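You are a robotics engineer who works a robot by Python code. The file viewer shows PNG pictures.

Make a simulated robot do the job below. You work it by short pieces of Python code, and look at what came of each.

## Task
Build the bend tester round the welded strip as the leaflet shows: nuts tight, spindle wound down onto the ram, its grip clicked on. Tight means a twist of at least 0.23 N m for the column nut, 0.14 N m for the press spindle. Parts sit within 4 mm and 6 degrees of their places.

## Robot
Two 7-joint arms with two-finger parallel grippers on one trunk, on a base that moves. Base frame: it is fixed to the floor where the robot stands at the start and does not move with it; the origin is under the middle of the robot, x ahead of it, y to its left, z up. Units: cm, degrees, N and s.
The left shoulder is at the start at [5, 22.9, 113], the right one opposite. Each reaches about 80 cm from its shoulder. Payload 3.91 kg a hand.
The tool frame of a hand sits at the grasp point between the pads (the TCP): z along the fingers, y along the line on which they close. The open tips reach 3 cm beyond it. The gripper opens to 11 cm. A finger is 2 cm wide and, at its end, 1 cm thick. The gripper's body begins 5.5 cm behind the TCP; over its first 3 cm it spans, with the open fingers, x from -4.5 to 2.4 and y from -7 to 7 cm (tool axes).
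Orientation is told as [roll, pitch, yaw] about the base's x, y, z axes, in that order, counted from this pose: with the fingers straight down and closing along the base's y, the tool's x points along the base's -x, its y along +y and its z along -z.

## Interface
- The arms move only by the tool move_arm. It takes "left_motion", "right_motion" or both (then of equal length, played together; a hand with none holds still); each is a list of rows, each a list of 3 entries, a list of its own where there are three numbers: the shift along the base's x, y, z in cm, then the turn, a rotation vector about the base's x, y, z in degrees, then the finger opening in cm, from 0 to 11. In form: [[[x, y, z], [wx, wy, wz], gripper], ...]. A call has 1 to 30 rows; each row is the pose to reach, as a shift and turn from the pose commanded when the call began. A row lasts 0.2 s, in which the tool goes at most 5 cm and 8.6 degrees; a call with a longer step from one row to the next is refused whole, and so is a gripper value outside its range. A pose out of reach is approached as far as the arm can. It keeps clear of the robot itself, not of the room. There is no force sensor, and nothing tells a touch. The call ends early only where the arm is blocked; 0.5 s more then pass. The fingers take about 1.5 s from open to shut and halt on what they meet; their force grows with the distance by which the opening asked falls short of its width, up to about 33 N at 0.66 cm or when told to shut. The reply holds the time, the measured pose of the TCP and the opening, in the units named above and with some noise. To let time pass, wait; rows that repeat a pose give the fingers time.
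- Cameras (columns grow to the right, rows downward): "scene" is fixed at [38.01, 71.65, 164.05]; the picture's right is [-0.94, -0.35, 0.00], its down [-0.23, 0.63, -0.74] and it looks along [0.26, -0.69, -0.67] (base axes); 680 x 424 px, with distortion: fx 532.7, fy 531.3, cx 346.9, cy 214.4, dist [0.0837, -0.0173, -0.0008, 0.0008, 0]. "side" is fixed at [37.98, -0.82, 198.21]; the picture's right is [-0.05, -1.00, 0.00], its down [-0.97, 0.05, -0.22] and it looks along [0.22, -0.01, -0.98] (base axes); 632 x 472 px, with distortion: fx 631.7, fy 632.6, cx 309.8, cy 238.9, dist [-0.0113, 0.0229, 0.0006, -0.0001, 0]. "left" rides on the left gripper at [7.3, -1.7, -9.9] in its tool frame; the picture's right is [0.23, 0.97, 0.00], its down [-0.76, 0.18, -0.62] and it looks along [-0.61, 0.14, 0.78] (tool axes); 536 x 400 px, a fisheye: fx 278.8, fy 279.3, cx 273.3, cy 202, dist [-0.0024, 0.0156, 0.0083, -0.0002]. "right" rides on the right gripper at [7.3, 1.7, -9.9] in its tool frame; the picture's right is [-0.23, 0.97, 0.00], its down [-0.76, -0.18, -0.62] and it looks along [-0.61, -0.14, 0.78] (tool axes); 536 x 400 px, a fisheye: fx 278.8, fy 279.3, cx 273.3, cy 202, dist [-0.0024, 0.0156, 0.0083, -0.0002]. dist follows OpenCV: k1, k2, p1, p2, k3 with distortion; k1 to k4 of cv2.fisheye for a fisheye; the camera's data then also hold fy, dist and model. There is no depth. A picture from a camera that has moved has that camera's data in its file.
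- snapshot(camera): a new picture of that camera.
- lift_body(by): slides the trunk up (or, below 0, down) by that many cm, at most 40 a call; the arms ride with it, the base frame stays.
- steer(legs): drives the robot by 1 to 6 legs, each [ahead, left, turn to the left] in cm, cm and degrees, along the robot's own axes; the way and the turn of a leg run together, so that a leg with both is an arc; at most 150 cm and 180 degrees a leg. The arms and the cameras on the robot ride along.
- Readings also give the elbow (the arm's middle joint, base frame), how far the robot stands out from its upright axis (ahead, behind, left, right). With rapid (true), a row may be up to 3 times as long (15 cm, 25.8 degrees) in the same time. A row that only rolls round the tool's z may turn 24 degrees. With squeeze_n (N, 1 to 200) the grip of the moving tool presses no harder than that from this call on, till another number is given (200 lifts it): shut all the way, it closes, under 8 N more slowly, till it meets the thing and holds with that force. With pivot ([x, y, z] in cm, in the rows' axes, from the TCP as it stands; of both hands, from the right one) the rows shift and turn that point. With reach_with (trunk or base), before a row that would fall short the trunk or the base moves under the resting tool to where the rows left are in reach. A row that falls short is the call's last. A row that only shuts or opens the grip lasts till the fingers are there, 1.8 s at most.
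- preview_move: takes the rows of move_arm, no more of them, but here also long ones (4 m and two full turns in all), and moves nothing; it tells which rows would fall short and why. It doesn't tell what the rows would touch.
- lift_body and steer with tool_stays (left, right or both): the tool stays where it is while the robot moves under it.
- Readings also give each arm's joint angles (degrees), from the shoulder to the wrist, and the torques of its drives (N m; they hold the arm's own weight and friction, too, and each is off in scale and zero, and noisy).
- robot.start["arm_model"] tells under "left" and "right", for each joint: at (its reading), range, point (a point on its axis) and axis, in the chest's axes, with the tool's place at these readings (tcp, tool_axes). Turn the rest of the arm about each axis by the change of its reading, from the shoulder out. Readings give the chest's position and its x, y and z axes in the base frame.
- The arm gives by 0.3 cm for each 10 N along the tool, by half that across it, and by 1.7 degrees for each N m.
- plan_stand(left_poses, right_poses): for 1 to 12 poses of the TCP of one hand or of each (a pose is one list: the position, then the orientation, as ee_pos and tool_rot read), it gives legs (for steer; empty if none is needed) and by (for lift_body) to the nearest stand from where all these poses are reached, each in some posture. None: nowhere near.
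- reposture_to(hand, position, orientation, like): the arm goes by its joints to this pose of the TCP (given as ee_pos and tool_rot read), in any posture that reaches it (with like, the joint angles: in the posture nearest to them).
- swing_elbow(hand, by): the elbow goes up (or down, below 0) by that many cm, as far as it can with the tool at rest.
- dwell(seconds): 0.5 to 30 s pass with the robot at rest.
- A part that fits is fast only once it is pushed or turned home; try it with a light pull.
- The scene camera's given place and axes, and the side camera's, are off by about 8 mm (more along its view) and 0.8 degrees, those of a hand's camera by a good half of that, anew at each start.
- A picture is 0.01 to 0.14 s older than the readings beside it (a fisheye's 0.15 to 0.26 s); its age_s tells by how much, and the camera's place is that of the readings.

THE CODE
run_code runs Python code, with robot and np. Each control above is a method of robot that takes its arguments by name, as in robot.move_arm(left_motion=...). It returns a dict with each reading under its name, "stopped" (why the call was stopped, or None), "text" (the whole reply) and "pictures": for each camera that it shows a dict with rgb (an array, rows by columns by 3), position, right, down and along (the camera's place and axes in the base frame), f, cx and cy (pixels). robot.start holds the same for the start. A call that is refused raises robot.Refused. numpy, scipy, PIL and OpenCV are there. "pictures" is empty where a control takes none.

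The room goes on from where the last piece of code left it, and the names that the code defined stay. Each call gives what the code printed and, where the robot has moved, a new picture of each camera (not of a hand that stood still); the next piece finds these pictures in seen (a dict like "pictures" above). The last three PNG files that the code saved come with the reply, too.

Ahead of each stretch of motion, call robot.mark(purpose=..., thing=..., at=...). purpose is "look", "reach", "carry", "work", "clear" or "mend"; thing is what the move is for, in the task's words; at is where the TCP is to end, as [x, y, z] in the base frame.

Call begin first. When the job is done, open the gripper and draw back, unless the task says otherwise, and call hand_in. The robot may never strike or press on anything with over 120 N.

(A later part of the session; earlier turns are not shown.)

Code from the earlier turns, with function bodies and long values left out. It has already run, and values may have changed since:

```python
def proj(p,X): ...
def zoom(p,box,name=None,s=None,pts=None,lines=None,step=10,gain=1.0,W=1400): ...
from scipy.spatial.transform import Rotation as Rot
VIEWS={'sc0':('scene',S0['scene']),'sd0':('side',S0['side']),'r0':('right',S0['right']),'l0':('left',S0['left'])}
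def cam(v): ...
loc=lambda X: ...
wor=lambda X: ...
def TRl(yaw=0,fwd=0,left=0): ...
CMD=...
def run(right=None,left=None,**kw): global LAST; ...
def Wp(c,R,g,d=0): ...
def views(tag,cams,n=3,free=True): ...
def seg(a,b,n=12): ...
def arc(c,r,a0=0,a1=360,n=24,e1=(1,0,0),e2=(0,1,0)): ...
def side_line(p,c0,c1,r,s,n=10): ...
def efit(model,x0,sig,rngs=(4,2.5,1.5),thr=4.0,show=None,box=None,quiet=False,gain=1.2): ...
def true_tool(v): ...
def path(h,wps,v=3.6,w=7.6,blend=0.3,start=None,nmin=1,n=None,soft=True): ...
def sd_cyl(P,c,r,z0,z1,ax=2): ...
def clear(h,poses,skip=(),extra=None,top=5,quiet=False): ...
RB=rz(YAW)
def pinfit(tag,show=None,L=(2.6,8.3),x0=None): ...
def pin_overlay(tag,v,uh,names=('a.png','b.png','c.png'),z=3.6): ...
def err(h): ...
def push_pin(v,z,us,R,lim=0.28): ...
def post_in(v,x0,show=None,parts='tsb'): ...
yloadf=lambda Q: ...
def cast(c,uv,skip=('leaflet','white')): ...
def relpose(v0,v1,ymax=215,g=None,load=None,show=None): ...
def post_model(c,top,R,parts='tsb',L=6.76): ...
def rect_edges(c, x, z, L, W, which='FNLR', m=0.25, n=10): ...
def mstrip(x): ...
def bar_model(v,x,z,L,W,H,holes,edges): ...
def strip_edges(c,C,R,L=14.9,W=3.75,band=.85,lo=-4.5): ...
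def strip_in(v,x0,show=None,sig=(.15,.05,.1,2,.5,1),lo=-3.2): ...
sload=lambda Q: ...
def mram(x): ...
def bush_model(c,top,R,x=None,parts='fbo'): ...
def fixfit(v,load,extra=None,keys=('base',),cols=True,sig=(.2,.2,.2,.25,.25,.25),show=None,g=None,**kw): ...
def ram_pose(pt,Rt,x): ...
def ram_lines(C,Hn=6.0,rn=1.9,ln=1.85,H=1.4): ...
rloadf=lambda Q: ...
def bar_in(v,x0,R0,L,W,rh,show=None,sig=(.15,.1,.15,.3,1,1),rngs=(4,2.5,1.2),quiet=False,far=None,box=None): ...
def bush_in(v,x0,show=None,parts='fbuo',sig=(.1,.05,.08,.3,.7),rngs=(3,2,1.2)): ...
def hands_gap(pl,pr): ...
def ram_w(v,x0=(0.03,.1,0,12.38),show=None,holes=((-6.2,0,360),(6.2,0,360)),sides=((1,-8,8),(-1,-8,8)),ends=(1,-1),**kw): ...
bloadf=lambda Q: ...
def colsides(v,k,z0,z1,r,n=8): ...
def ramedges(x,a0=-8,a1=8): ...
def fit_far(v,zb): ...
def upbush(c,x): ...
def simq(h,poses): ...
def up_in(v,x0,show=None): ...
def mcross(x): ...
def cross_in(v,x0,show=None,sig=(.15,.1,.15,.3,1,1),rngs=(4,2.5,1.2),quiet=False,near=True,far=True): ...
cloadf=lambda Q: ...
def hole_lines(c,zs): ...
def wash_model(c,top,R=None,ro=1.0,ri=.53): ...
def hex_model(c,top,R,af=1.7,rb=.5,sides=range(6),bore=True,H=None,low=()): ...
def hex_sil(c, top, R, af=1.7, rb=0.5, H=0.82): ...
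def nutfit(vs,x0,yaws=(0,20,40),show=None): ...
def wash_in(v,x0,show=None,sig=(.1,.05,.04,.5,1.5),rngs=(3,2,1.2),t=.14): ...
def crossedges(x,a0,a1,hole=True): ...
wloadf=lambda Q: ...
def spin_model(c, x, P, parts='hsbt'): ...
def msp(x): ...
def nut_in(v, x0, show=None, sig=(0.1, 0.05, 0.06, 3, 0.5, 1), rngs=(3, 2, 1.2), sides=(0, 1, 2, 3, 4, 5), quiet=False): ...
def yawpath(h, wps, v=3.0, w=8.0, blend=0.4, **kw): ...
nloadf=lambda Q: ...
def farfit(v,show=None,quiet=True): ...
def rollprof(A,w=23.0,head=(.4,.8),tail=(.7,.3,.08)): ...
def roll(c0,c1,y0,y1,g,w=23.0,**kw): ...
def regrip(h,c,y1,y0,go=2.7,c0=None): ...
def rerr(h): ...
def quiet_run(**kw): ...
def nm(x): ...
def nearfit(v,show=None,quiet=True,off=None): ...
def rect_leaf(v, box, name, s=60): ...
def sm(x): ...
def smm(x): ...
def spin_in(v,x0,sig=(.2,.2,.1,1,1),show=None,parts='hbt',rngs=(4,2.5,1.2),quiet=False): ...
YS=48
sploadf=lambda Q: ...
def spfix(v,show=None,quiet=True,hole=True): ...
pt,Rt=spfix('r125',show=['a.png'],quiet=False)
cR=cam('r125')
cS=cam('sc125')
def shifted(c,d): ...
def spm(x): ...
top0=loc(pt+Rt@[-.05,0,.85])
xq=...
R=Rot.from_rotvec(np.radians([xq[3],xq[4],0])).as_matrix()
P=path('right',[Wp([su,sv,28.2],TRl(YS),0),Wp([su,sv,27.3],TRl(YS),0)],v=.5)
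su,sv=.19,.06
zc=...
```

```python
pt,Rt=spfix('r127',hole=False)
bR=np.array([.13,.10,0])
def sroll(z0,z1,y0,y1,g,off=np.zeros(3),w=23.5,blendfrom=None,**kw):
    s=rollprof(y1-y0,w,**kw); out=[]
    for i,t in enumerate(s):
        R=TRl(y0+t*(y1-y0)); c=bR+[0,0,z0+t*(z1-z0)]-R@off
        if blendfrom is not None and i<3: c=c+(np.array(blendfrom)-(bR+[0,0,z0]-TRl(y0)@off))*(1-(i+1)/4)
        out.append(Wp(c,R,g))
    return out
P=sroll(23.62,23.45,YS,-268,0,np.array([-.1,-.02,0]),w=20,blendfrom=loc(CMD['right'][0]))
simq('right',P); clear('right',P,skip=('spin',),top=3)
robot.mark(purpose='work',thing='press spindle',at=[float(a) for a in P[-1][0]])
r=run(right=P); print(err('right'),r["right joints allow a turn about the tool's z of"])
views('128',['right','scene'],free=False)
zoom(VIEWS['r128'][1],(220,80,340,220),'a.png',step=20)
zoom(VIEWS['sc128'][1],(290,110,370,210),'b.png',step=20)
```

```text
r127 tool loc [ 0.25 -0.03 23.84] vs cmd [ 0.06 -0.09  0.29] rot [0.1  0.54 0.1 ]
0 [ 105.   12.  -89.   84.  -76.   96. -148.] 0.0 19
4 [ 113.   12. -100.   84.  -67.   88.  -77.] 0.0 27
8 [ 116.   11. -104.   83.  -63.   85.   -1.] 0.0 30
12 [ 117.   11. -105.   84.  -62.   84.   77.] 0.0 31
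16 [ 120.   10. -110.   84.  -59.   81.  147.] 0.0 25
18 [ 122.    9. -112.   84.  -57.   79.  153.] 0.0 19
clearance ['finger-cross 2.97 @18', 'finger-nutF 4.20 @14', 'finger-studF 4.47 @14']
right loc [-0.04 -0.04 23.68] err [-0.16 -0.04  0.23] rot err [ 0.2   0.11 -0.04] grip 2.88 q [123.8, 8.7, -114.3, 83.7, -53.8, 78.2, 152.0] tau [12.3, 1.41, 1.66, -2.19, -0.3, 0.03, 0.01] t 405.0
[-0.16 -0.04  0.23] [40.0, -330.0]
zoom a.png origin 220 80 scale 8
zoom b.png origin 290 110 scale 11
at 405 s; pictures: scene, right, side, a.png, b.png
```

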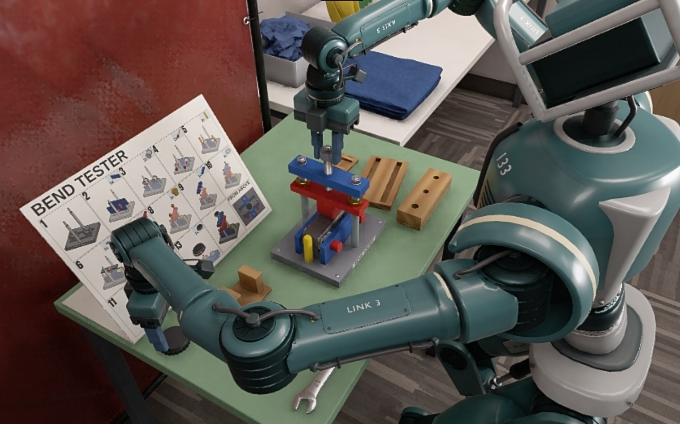

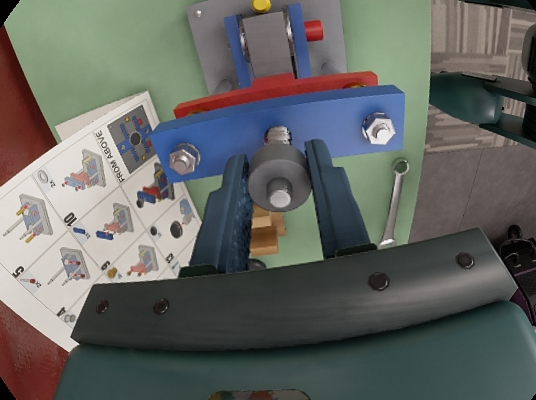

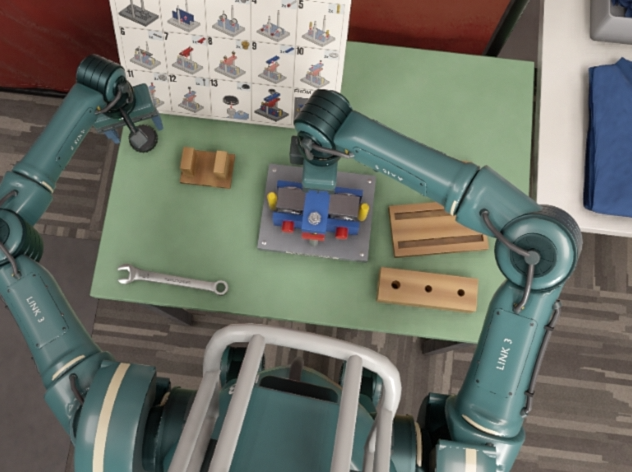

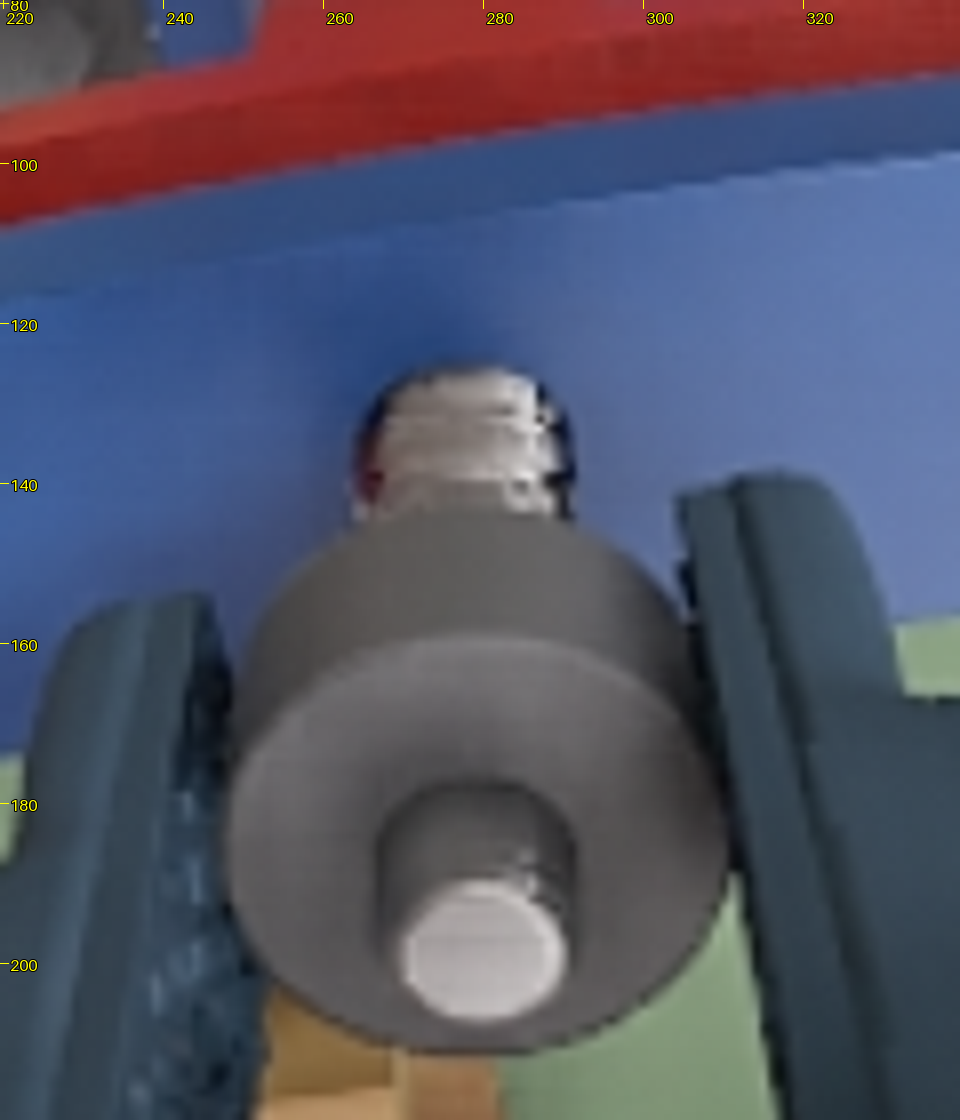

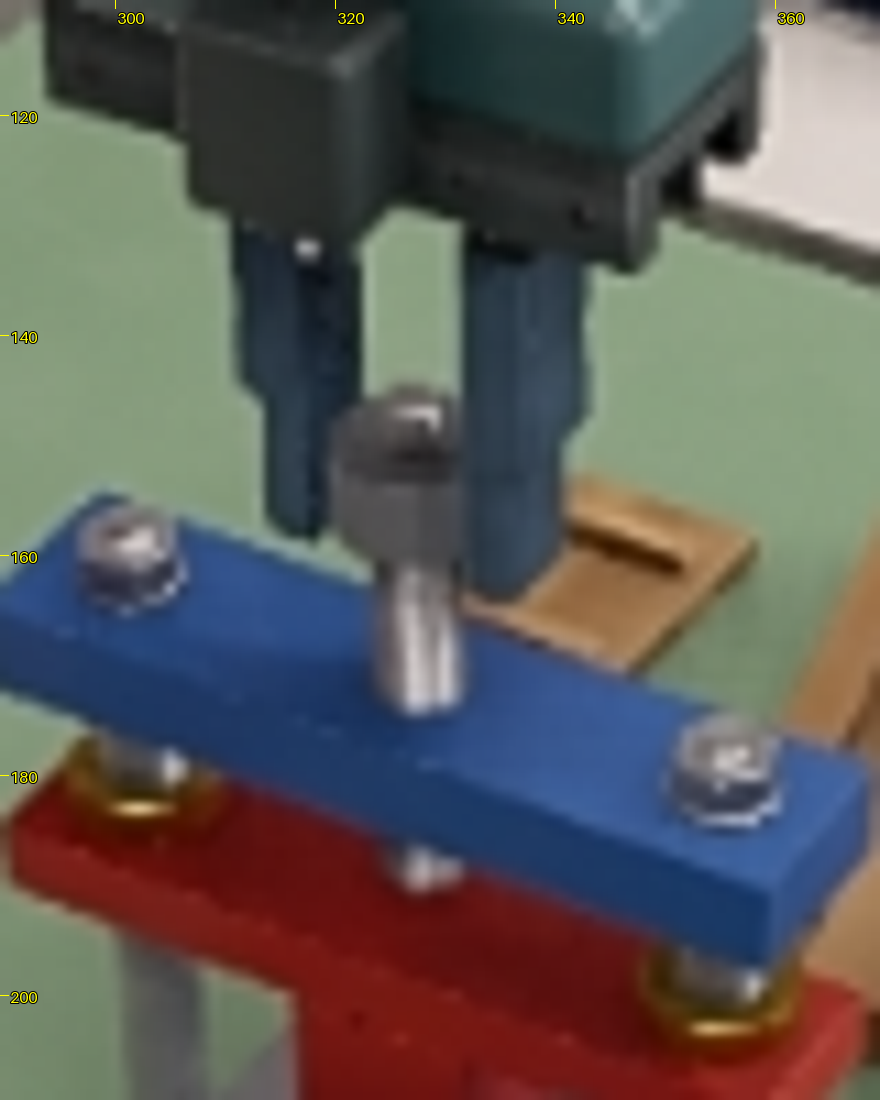

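```python
YE=-280
def sp_state(tag):
    views(tag,['right'],free=False)
    import io,contextlib
    with contextlib.redirect_stdout(io.StringIO()): pt,Rt=spfix('r'+tag,hole=False)
    c=cam('r'+tag)
    def m(x):
        top=wor([x[0],x[1],x[2]]); e1,e2,ax=RB.T; w=c['position']-top; d=np.degrees(np.arctan2(w@e2,w@e1))
        return [(c,)+arc(top,1.5,d-50,d+50,10,e1,e2),(c,)+arc(top,1.5,d+130,d+230,10,e1,e2),(c,)+arc(top-1.6*ax,1.5,d-40,d+40,8,e1,e2)]
    x=efit(m,[0,0,loc(pt)[2]-.9],[.03,.03,.3],rngs=(4,2,1.2),quiet=True)
    print('tool',loc(pt),'vs cmd',loc(pt)-loc(CMD['right'][0]),'head top',x,'in tool',(wor(x)-pt)@Rt)
    return x
def back(z,y1,go=3.7):
    return [(CMD['right'][0],CMD['right'][1],go)]+sroll(loc(CMD['right'][0])[2],z,y1,YS,go,head=(.5,),tail=(.6,.15),blendfrom=loc(CMD['right'][0]))
zc=23.68
r=run(right=back(zc,-268)); x=sp_state('129_0')
for k in range(1,3):
    P=[(CMD['right'][0],CMD['right'][1],0)]+sroll(zc,zc-.2,YS,YE,0,head=(.5,),tail=(.6,.15))
    robot.mark(purpose='work',thing='press spindle',at=[float(a) for a in P[-1][0]])
    r=run(right=P); e=err('right'); re=rerr('right'); print('stroke',k,e,re)
    if r['stopped'] or abs(re)>.8 or abs(r['right_joint torques'][6])>.12 or abs(e[2])>.3: break
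    zc-=.182
    r=run(right=back(zc,YE)); x=sp_state('129_%d'%k)
zoom(VIEWS['r129_%d'%k][1],(220,80,340,220),'a.png',step=20)
```

```text
right loc [ 0.08  0.07 23.56] err [-0.05 -0.03 -0.12] rot err [ 0.07 -0.07  0.26] grip 3.68 q [101.8, 12.1, -84.5, 83.8, -79.3, 98.9, -155.0] tau [14.38, -0.11, 4.53, -0.68, 0.09, 0.02, -0.05] t 409.0
tool [ 0.27  0.01 23.64] vs cmd [ 0.14 -0.09 -0.04] head top [ 0.08  0.01 22.9 ] in tool [0.13 0.13 0.74]
right loc [ 0.07  0.14 23.47] err [-0.06  0.04 -0.01] rot err [ 0.21  0.06 -0.24] grip 2.88 q [124.1, 8.4, -114.9, 83.8, -53.4, 77.5, 164.2] tau [13.95, 1.84, 2.54, -2.97, -0.36, 0.07, -0.01] t 413.0
stroke 1 [-0.06  0.04 -0.01] -0.24416538862259746
right loc [ 0.13  0.06 23.41] err [ 0.   -0.04 -0.09] rot err [0.07 0.07 0.16] grip 3.69 q [101.5, 12.0, -84.2, 83.5, -79.5, 99.2, -155.1] tau [13.8, 0.76, 4.7, -0.54, 0.22, -0.1, -0.09] t 417.0
tool [ 0.34  0.03 23.46] vs cmd [ 0.21 -0.07 -0.04] head top [-0.02 -0.01 22.87] in tool [0.27 0.22 0.59]
right loc [ 0.19  0.07 23.27] err [ 0.06 -0.03 -0.03] rot err [ 0.12  0.08 -0.34] grip 2.91 q [123.9, 8.3, -114.9, 83.7, -53.4, 77.6, 164.0] tau [13.83, 1.83, 2.53, -2.75, -0.3, 0.16, 0.0] t 421.0
stroke 2 [ 0.06 -0.03 -0.03] -0.3442527903912166
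right loc [ 0.05  0.01 23.25] err [-0.08 -0.09 -0.07] rot err [ 0.15 -0.13  0.06] grip 3.73 q [101.4, 12.2, -84.1, 83.9, -79.7, 99.1, -154.9] tau [13.67, -0.04, 4.65, -0.51, 0.15, -0.09, -0.06] t 425.1
tool [ 0.31 -0.09 23.29] vs cmd [ 0.18 -0.19 -0.03] head top [ 0.16 -0.02 22.57] in tool [0.05 0.15 0.72]
zoom a.png origin 220 80 scale 8
at 425 s; pictures: scene, right, side, a.png
```

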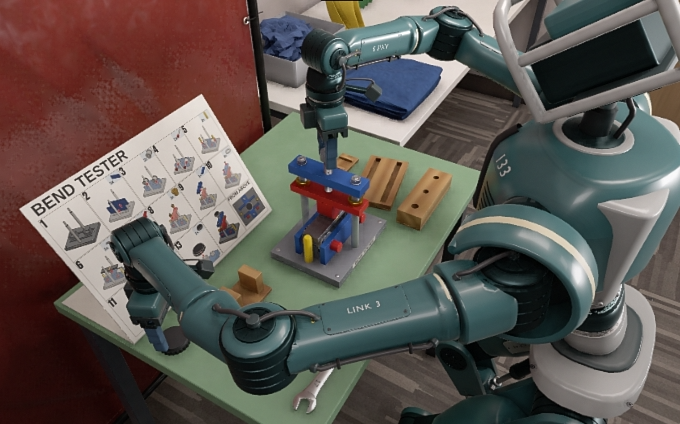

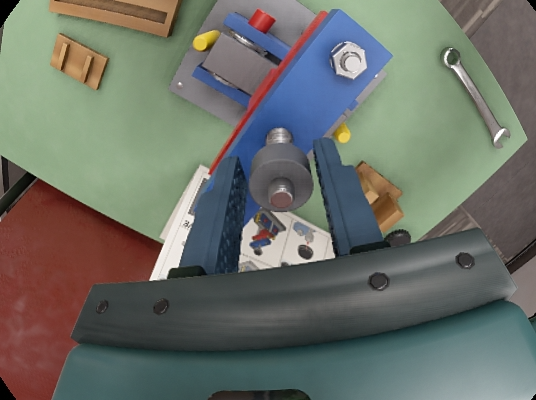

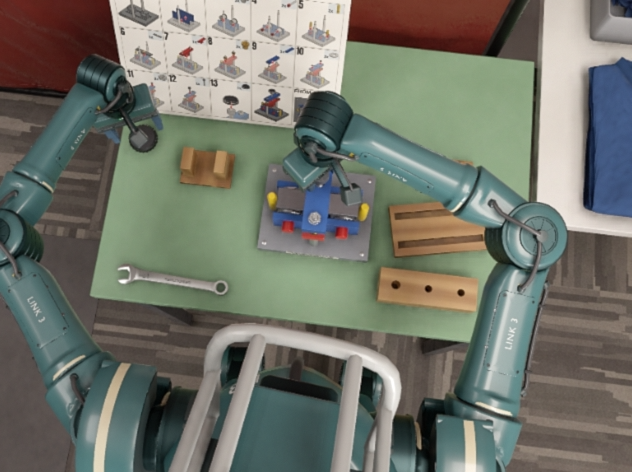

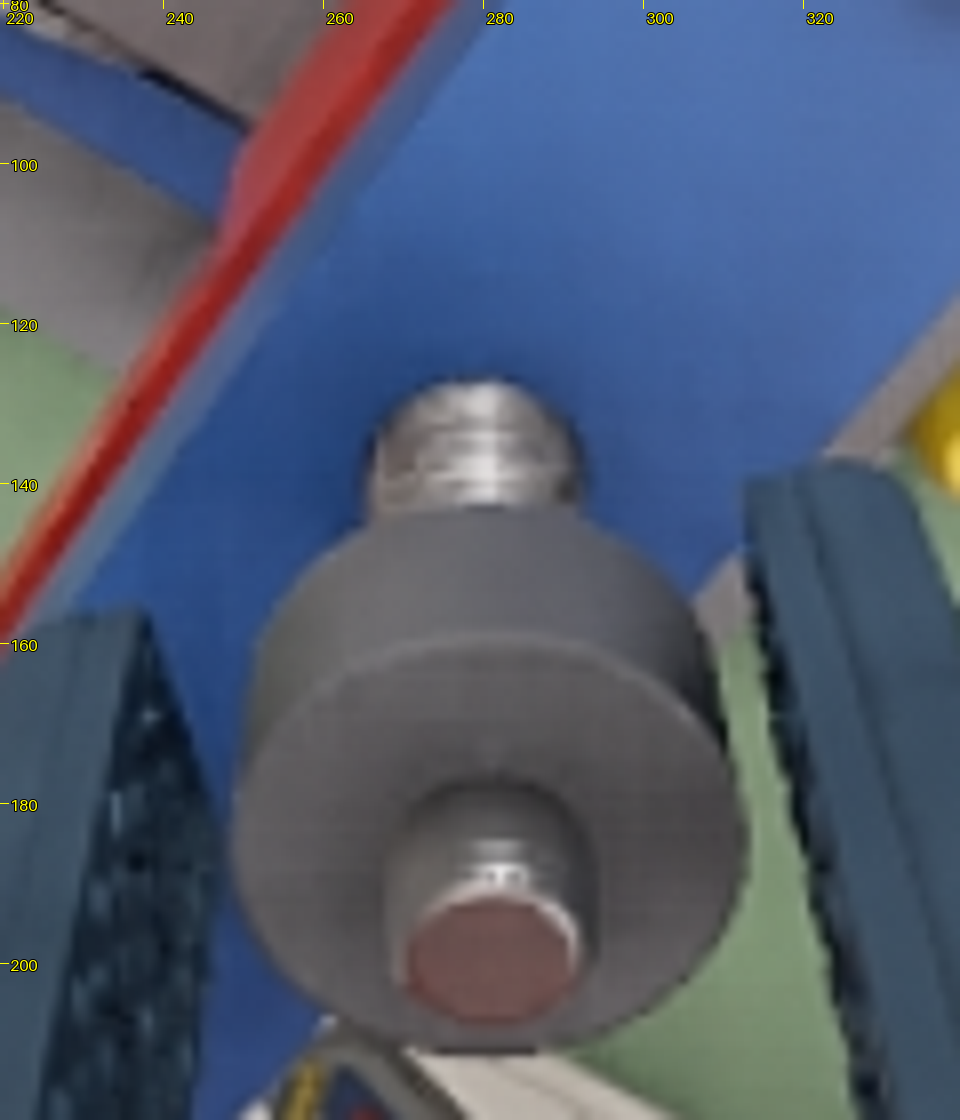

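```python
views('130',['scene'],n=8)
S=shifted(cam('sc130'),xq[8:10])
w=loc(S['position']); d=np.degrees(np.arctan2(w[1],w[0]))
L=[proj(S,wor(arc([0,0,z],.76,d-80,d+80,12)[0])) for z in(12.38,13.0)]
zoom(S,(315,175,345,200),'a.png',step=5,lines=L,gain=1.3)
zoom(S,(315,175,345,200),'b.png',step=5,gain=1.3)
S2=shifted(cam('sc127'),xq[8:10]); zoom(S2,(315,175,345,200),'c.png',step=5,lines=[proj(S,wor(arc([0,0,z],.76,d-80,d+80,12)[0])) for z in(12.38,13.54)],gain=1.3)
```

```text
zoom a.png origin 315 175 scale 46
zoom b.png origin 315 175 scale 46
zoom c.png origin 315 175 scale 46
at 425 s; pictures: a.png, b.png, c.png
```

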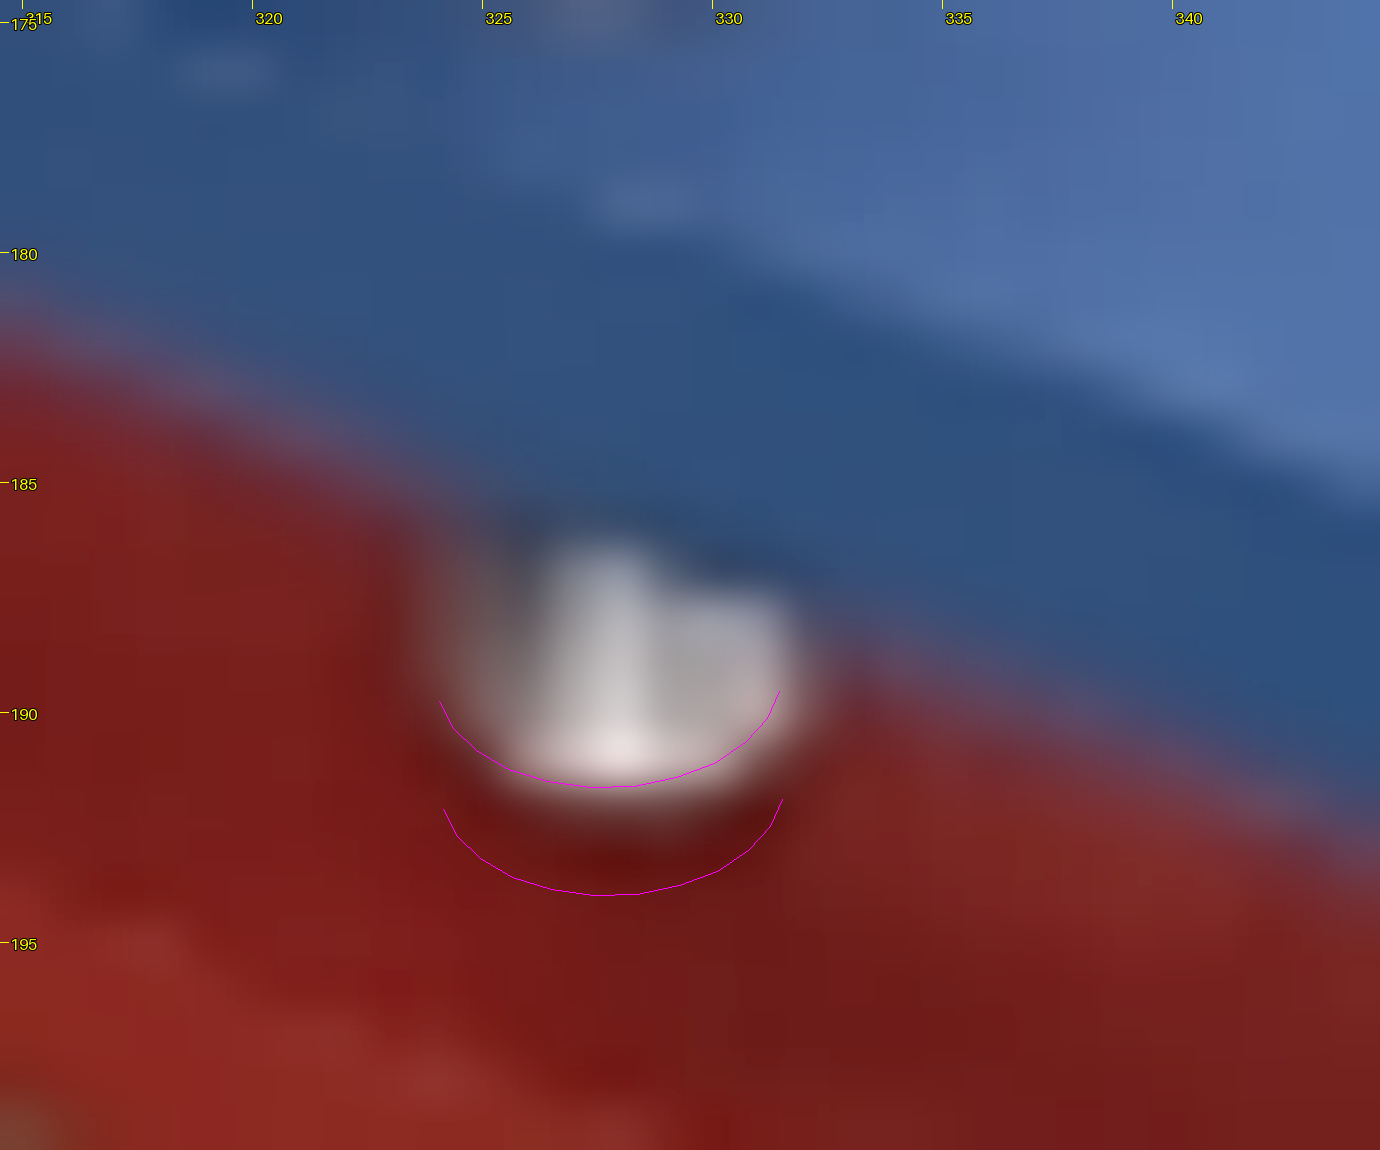

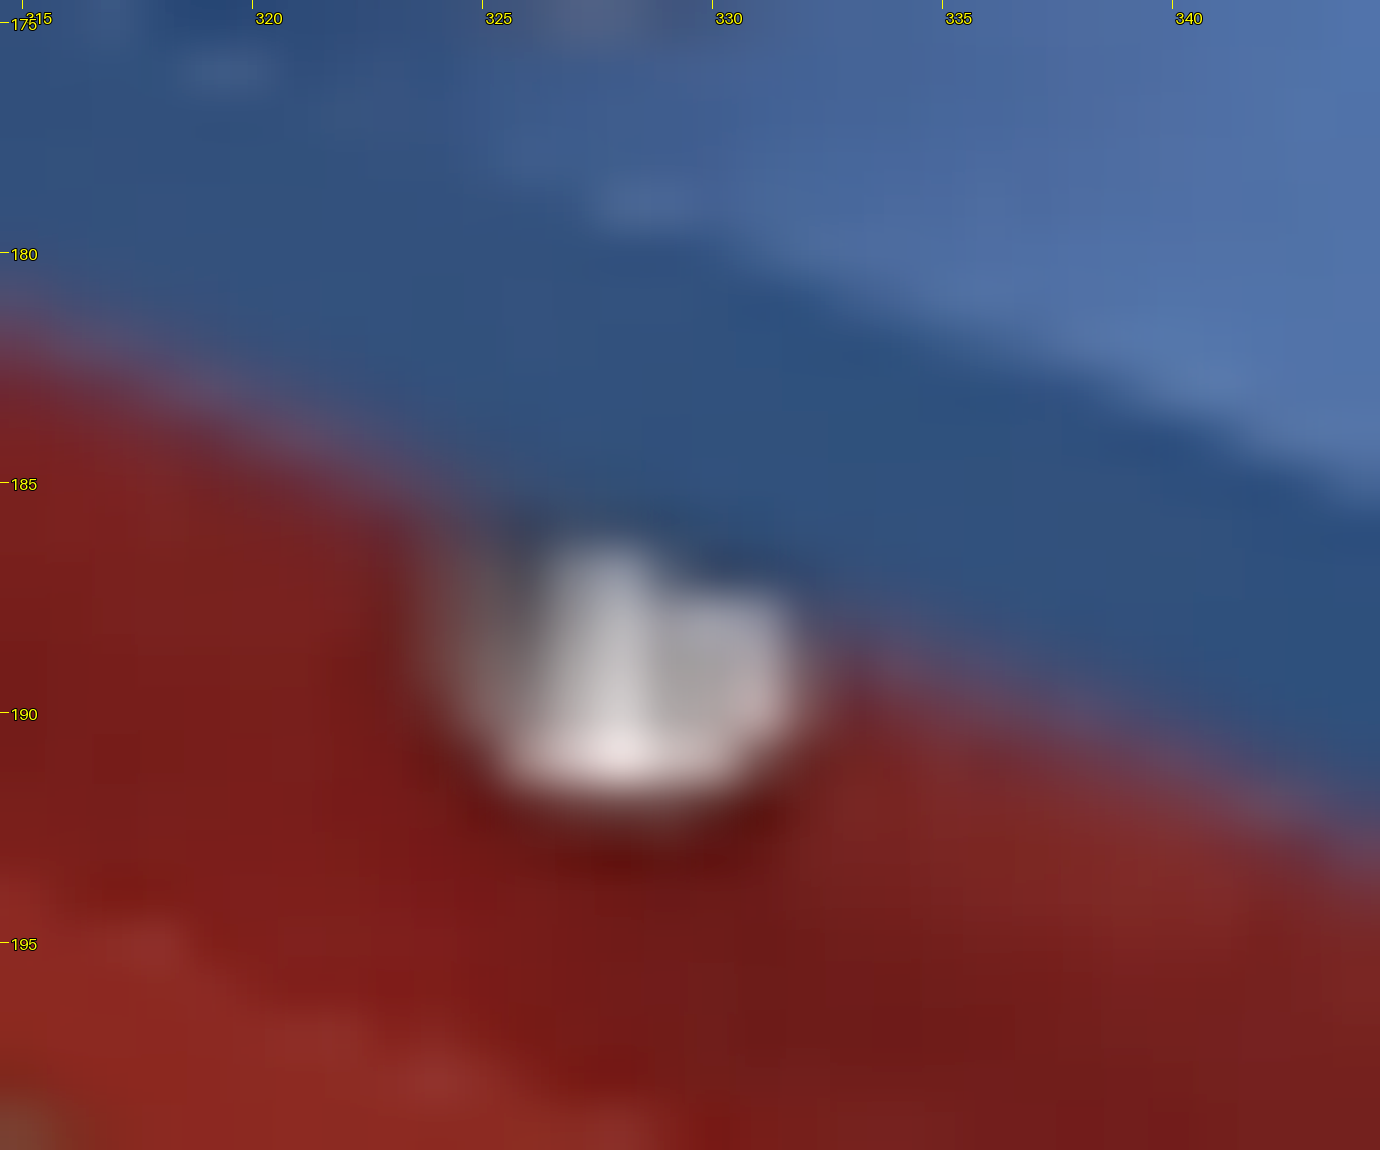

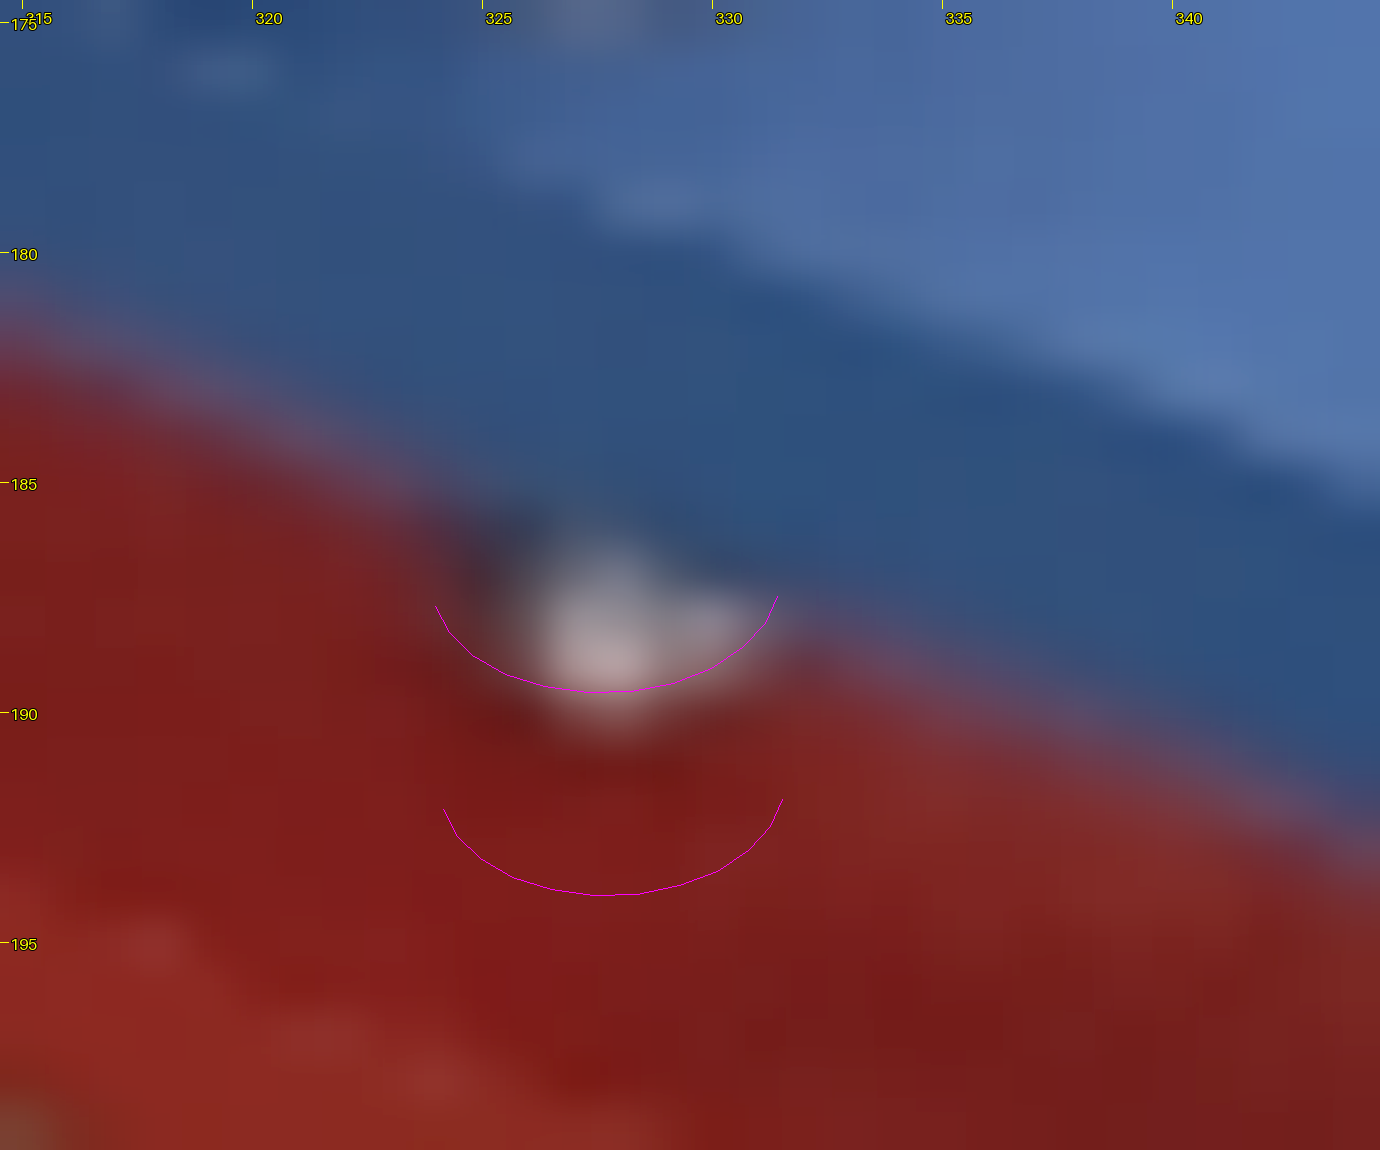

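```python
P=[(CMD['right'][0],CMD['right'][1],0)]+sroll(zc,zc-.2,YS,YE,0,head=(.5,),tail=(.6,.15))
robot.mark(purpose='work',thing='press spindle',at=[float(a) for a in P[-1][0]])
r=run(right=P); e=err('right'); re=rerr('right'); print('stroke',e,re)
views('131',['right'],free=False)
if not(r['stopped'] or abs(re)>.8 or abs(r['right_joint torques'][6])>.1):
    zc-=.182
    r=run(right=back(zc,YE))
views('132',['scene','right'],n=8)
S=shifted(cam('sc132'),xq[8:10])
zoom(S,(315,175,345,200),'a.png',step=5,lines=[proj(S,wor(arc([0,0,z],.76,d-80,d+80,12)[0])) for z in(12.38,12.7)],gain=1.3)
zoom(VIEWS['r131'][1],(180,40,380,220),'b.png',step=20)
```

```text
right loc [ 0.    0.05 23.08] err [-0.13 -0.05 -0.04] rot err [0.33 0.15 0.06] grip 2.92 q [123.1, 8.8, -113.9, 84.1, -54.6, 77.8, 164.5] tau [13.77, 1.06, 3.15, -2.56, 0.22, 0.0, 0.02] t 429.0
stroke [-0.13 -0.05 -0.04] 0.056183183423526385
right loc [ 0.05  0.03 23.18] err [-0.08 -0.07  0.04] rot err [ 0.42  0.16 -0.04] grip 3.69 q [100.9, 12.3, -84.0, 83.8, -79.8, 99.0, -154.9] tau [13.8, 0.14, 4.77, -0.53, 0.06, 0.02, -0.11] t 433.0
zoom a.png origin 315 175 scale 46
zoom b.png origin 180 40 scale 6
at 433 s; pictures: scene, side, a.png, b.png
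```

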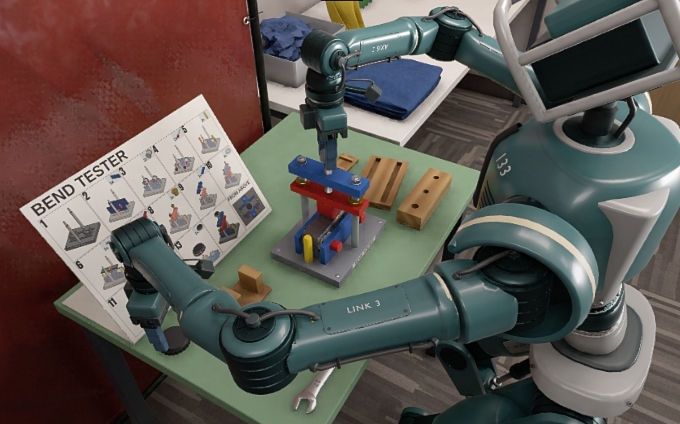

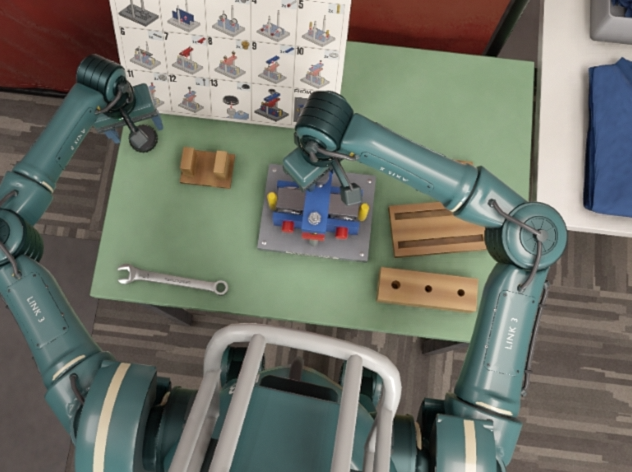

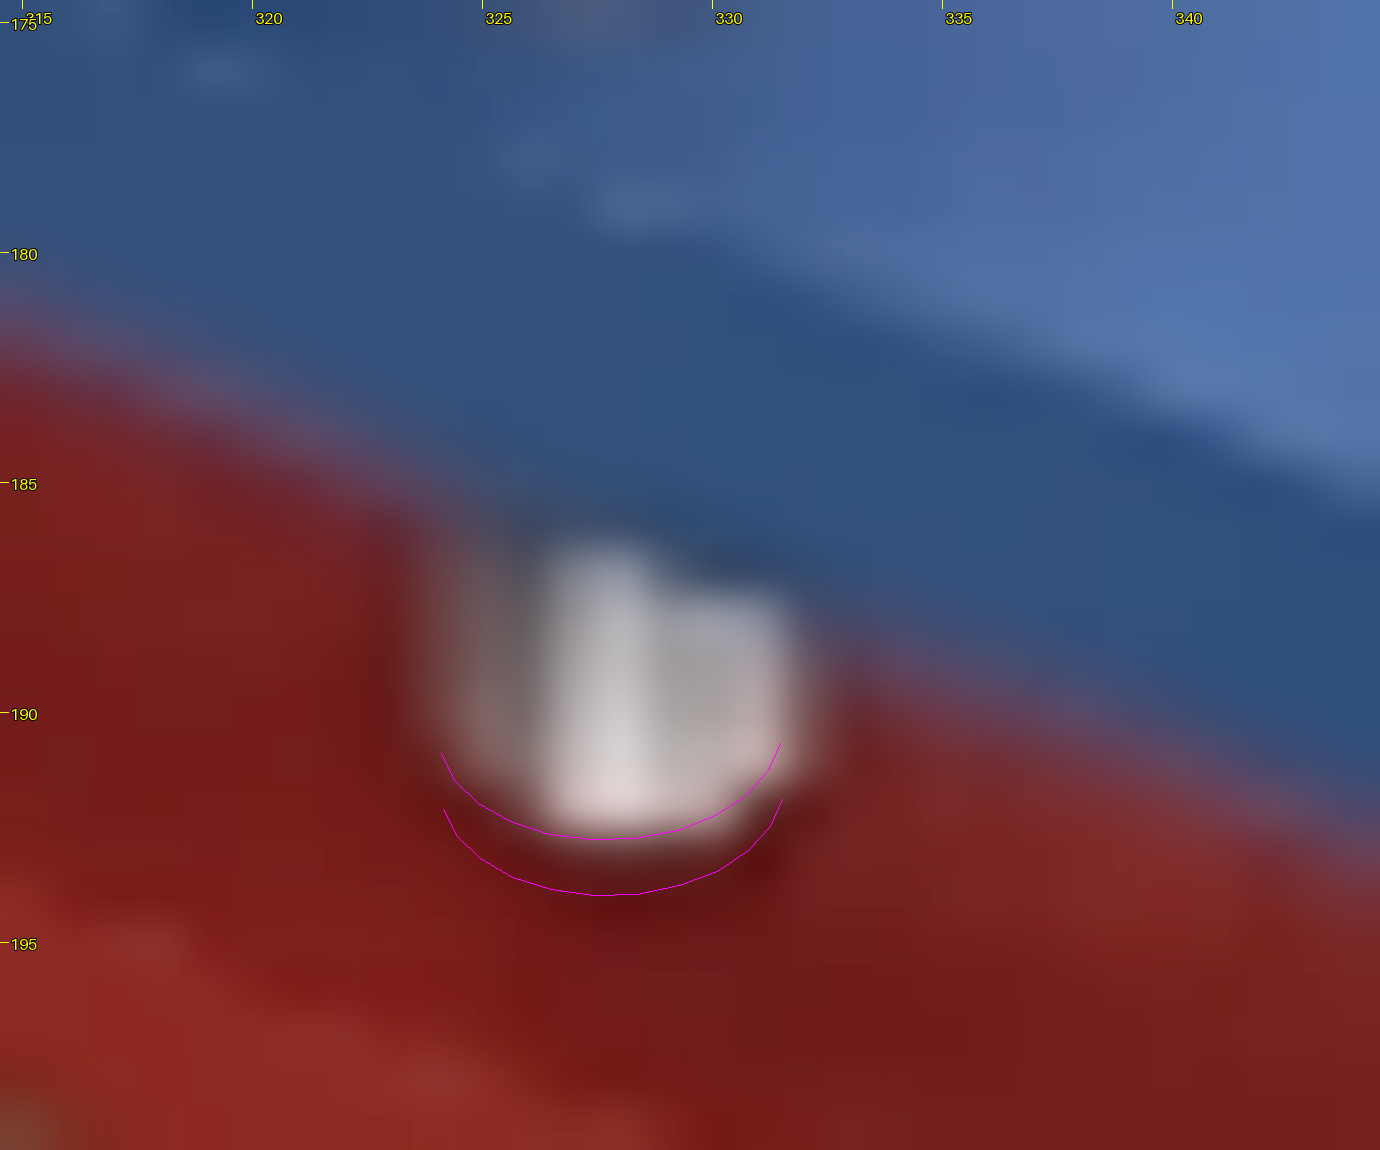

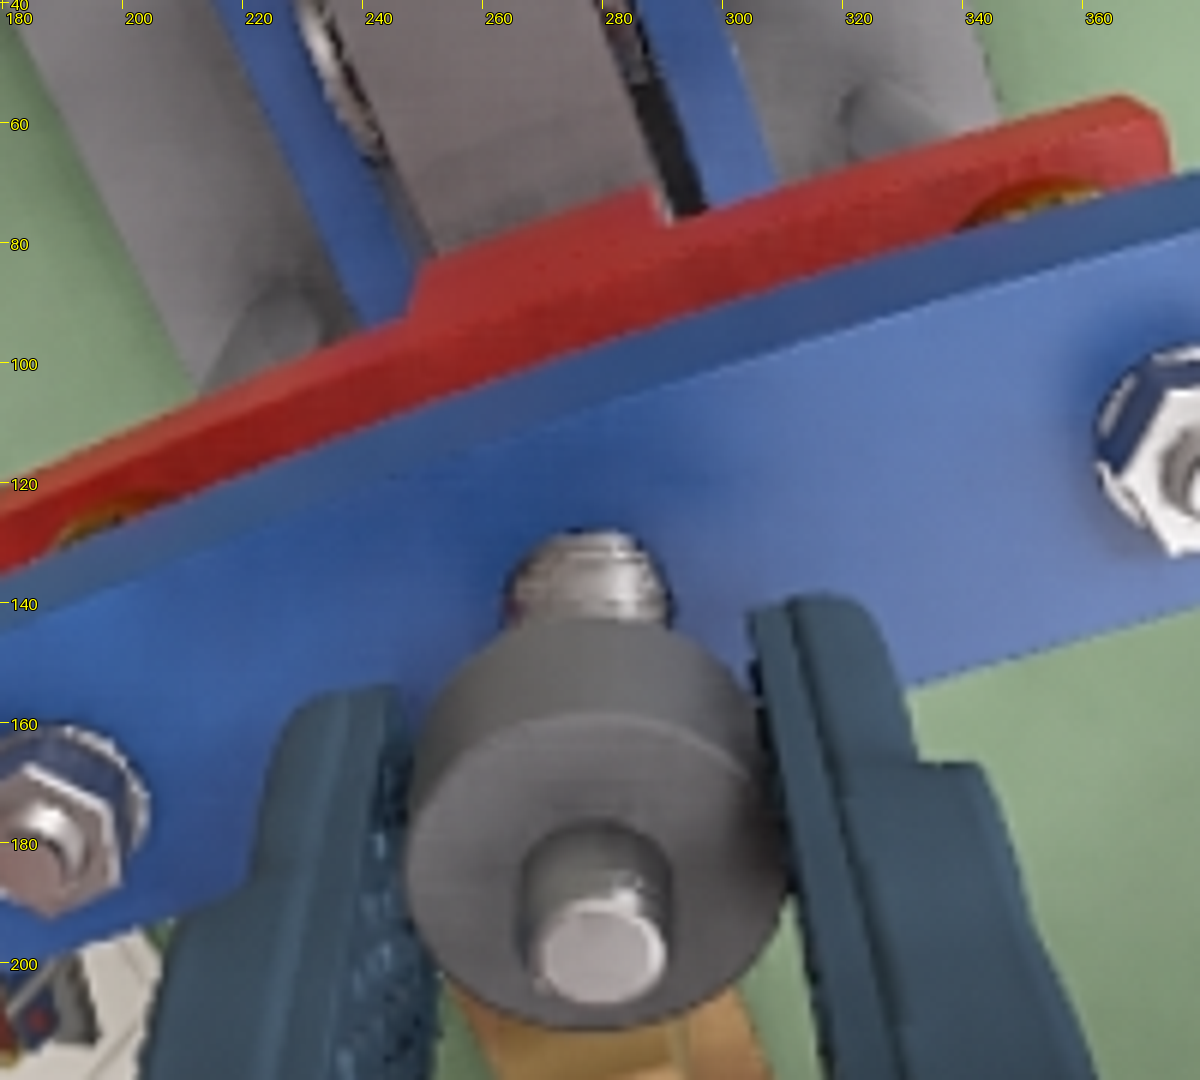

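```python
def wind(y0,steps,close=True):
    global zc,yr
    yr=y0
    for i,st in enumerate(steps):
        P=([(CMD['right'][0],CMD['right'][1],0)] if close and i==0 else [])+sroll(zc,zc-st*.2/360,yr,yr-st,0,head=(.6,),tail=(.5,))
        r=quiet_run(right=P,squeeze_n=16); yr-=st; zc-=st*.2/360
        t7=r['right_joint torques'][6]; print(yr,'t7',t7,'rerr %.2f'%rerr('right'),'g',r['right_grip_width'],err('right'))
        if r['stopped'] or t7>.065: return True
    return False
robot.mark(purpose='work',thing='press spindle',at=[float(a) for a in wor([0,0,22.8])])
hit=wind(YS,[164,164])
if not hit:
    r=run(right=back(zc,YE))
    hit=wind(YS,[66,66,66,65,65])
print(hit,yr,zc)
views('133',['scene','right'],n=8,free=False)
S=shifted(cam('sc133'),xq[8:10])
zoom(S,(315,175,345,200),'a.png',step=5,lines=[proj(S,wor(arc([0,0,z],.76,d-80,d+80,12)[0])) for z in(12.38,)],gain=1.3)
```

```text
-116 t7 0.33 rerr 0.36 g 2.97 [ 0.06  0.04 -0.01]
True -116 23.042888888888893
zoom a.png origin 315 175 scale 46
at 436 s; pictures: scene, right, side, a.png
```

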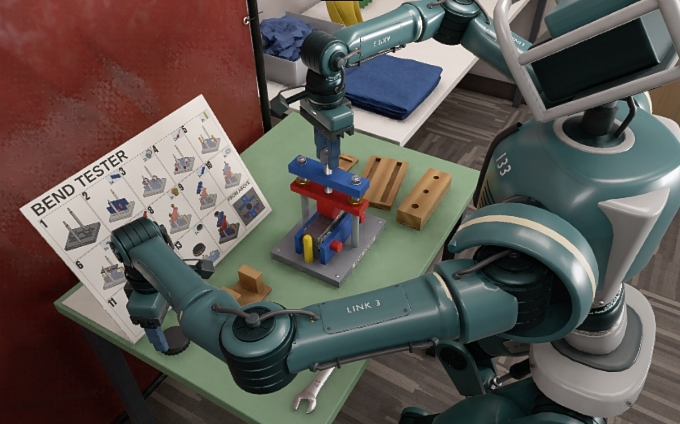

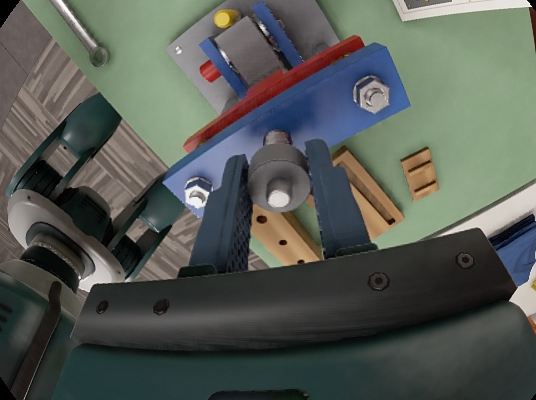

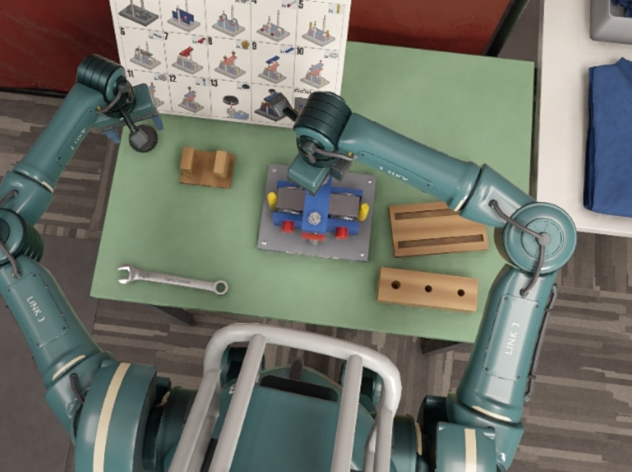

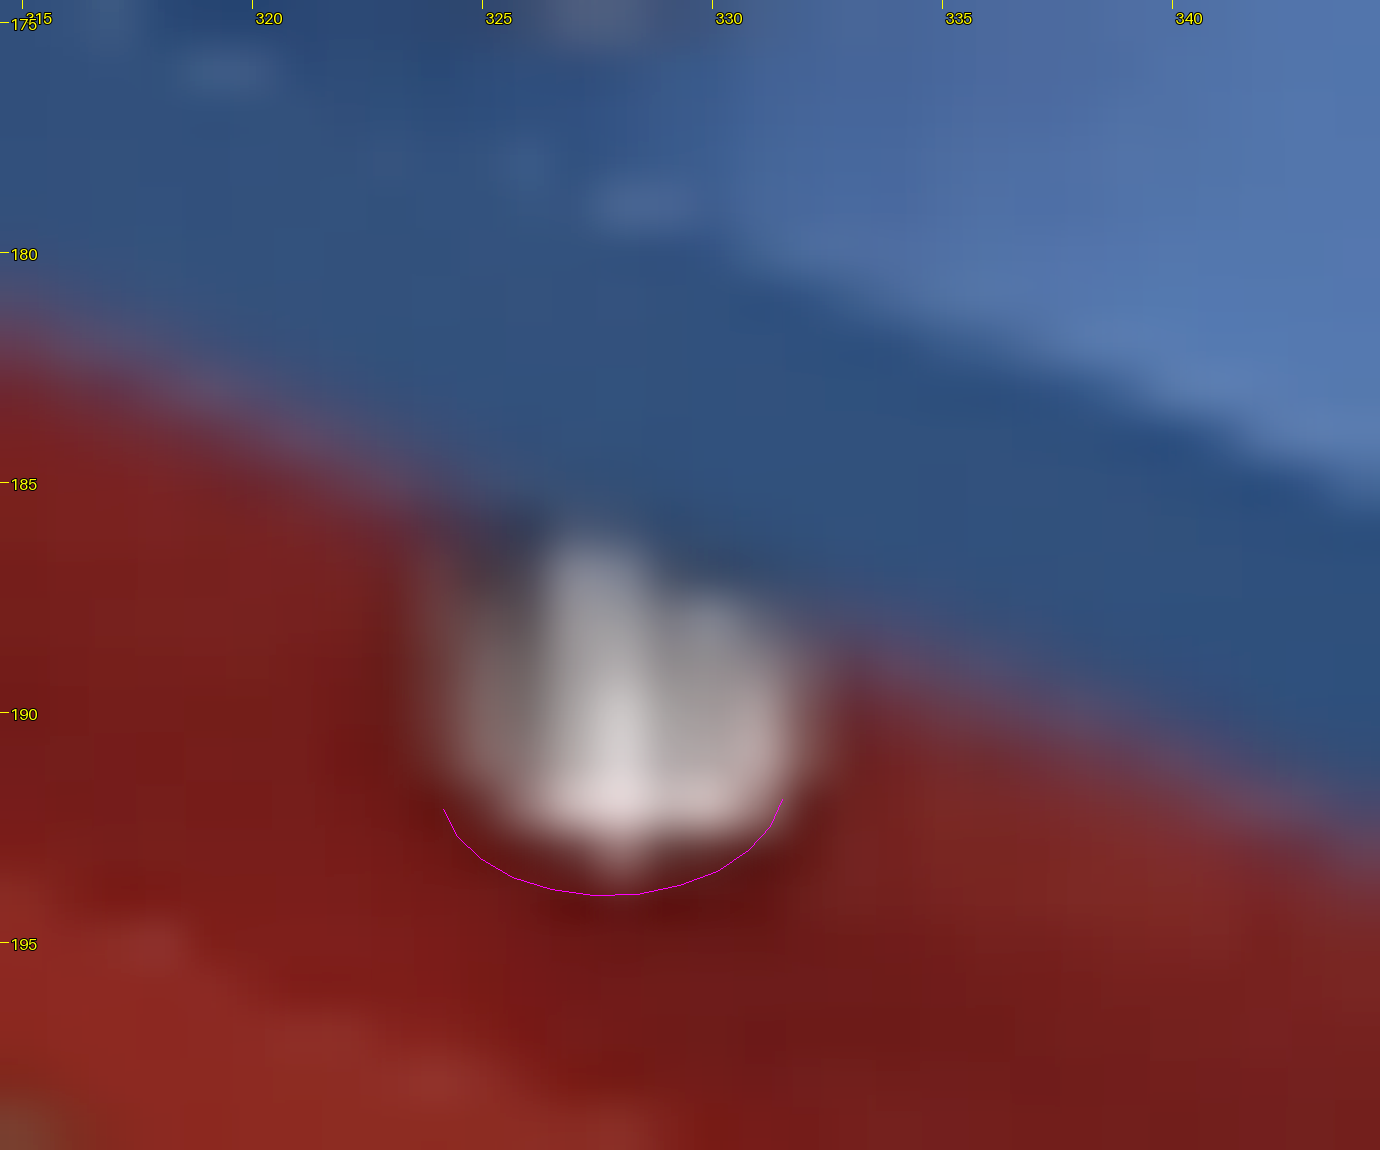

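```python
views('134',['left','side'],n=5)
zoom(VIEWS['l134'][1],(210,85,325,190),'a.png',step=20,gain=1.8)
vs=['l134','l116','l117','sc133']
def km(x):
    M=[]
    for i,v in enumerate(vs):
        c=cam(v); o=np.zeros(3) if i==0 else np.r_[x[4+2*(i-1):6+2*(i-1)],0]
        top=wor(np.array([x[0],x[1],x[2]])+o); a=arc(top,x[3],0,360,36,RB[:,0],RB[:,1]); uv=proj(c,a[0]); k=(uv[:,1]>6)
        M.append((c,a[0][k],a[1][k]))
    return M
xk=efit(km,[11,36.3,-.6,2.55]+[0]*6,[.4,.4,.3,.2]+[.06]*4+[.15]*2,rngs=(5,3,1.5),thr=2.0,show=['b.png','c.png'],gain=1.8)
pt,Rt=true_tool('l134'); print(loc(pt),loc(pt)-loc(CMD['left'][0]))
```

```text
zoom a.png origin 210 85 scale 11
Traceback (most recent call last):
  File "code212", line 11, in <module>
    xk=efit(km,[11,36.3,-.6,2.55]+[0]*6,[.4,.4,.3,.2]+[.06]*4+[.15]*2,rngs=(5,3,1.5),thr=2.0,show=['b.png','c.png'],gain=1.8)
  File "code24", line 29, in efit
    s=least_squares(res,x,loss='cauchy',f_scale=1.5,x_scale=sig); x=s.x
  File "code24", line 28, in res
    def res(y): return np.concatenate([(((proj(p,X)-e[0])*e[1]).sum(1)*e[2])/0.4 for (p,X,T),e in zip(model(y),E)]+[(y-x0)/sig])
                                          ~~~~~~~~~^~~~~
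ValueError: operands could not be broadcast together with shapes (22,2) (36,2)
at 436 s; pictures: a.png
```

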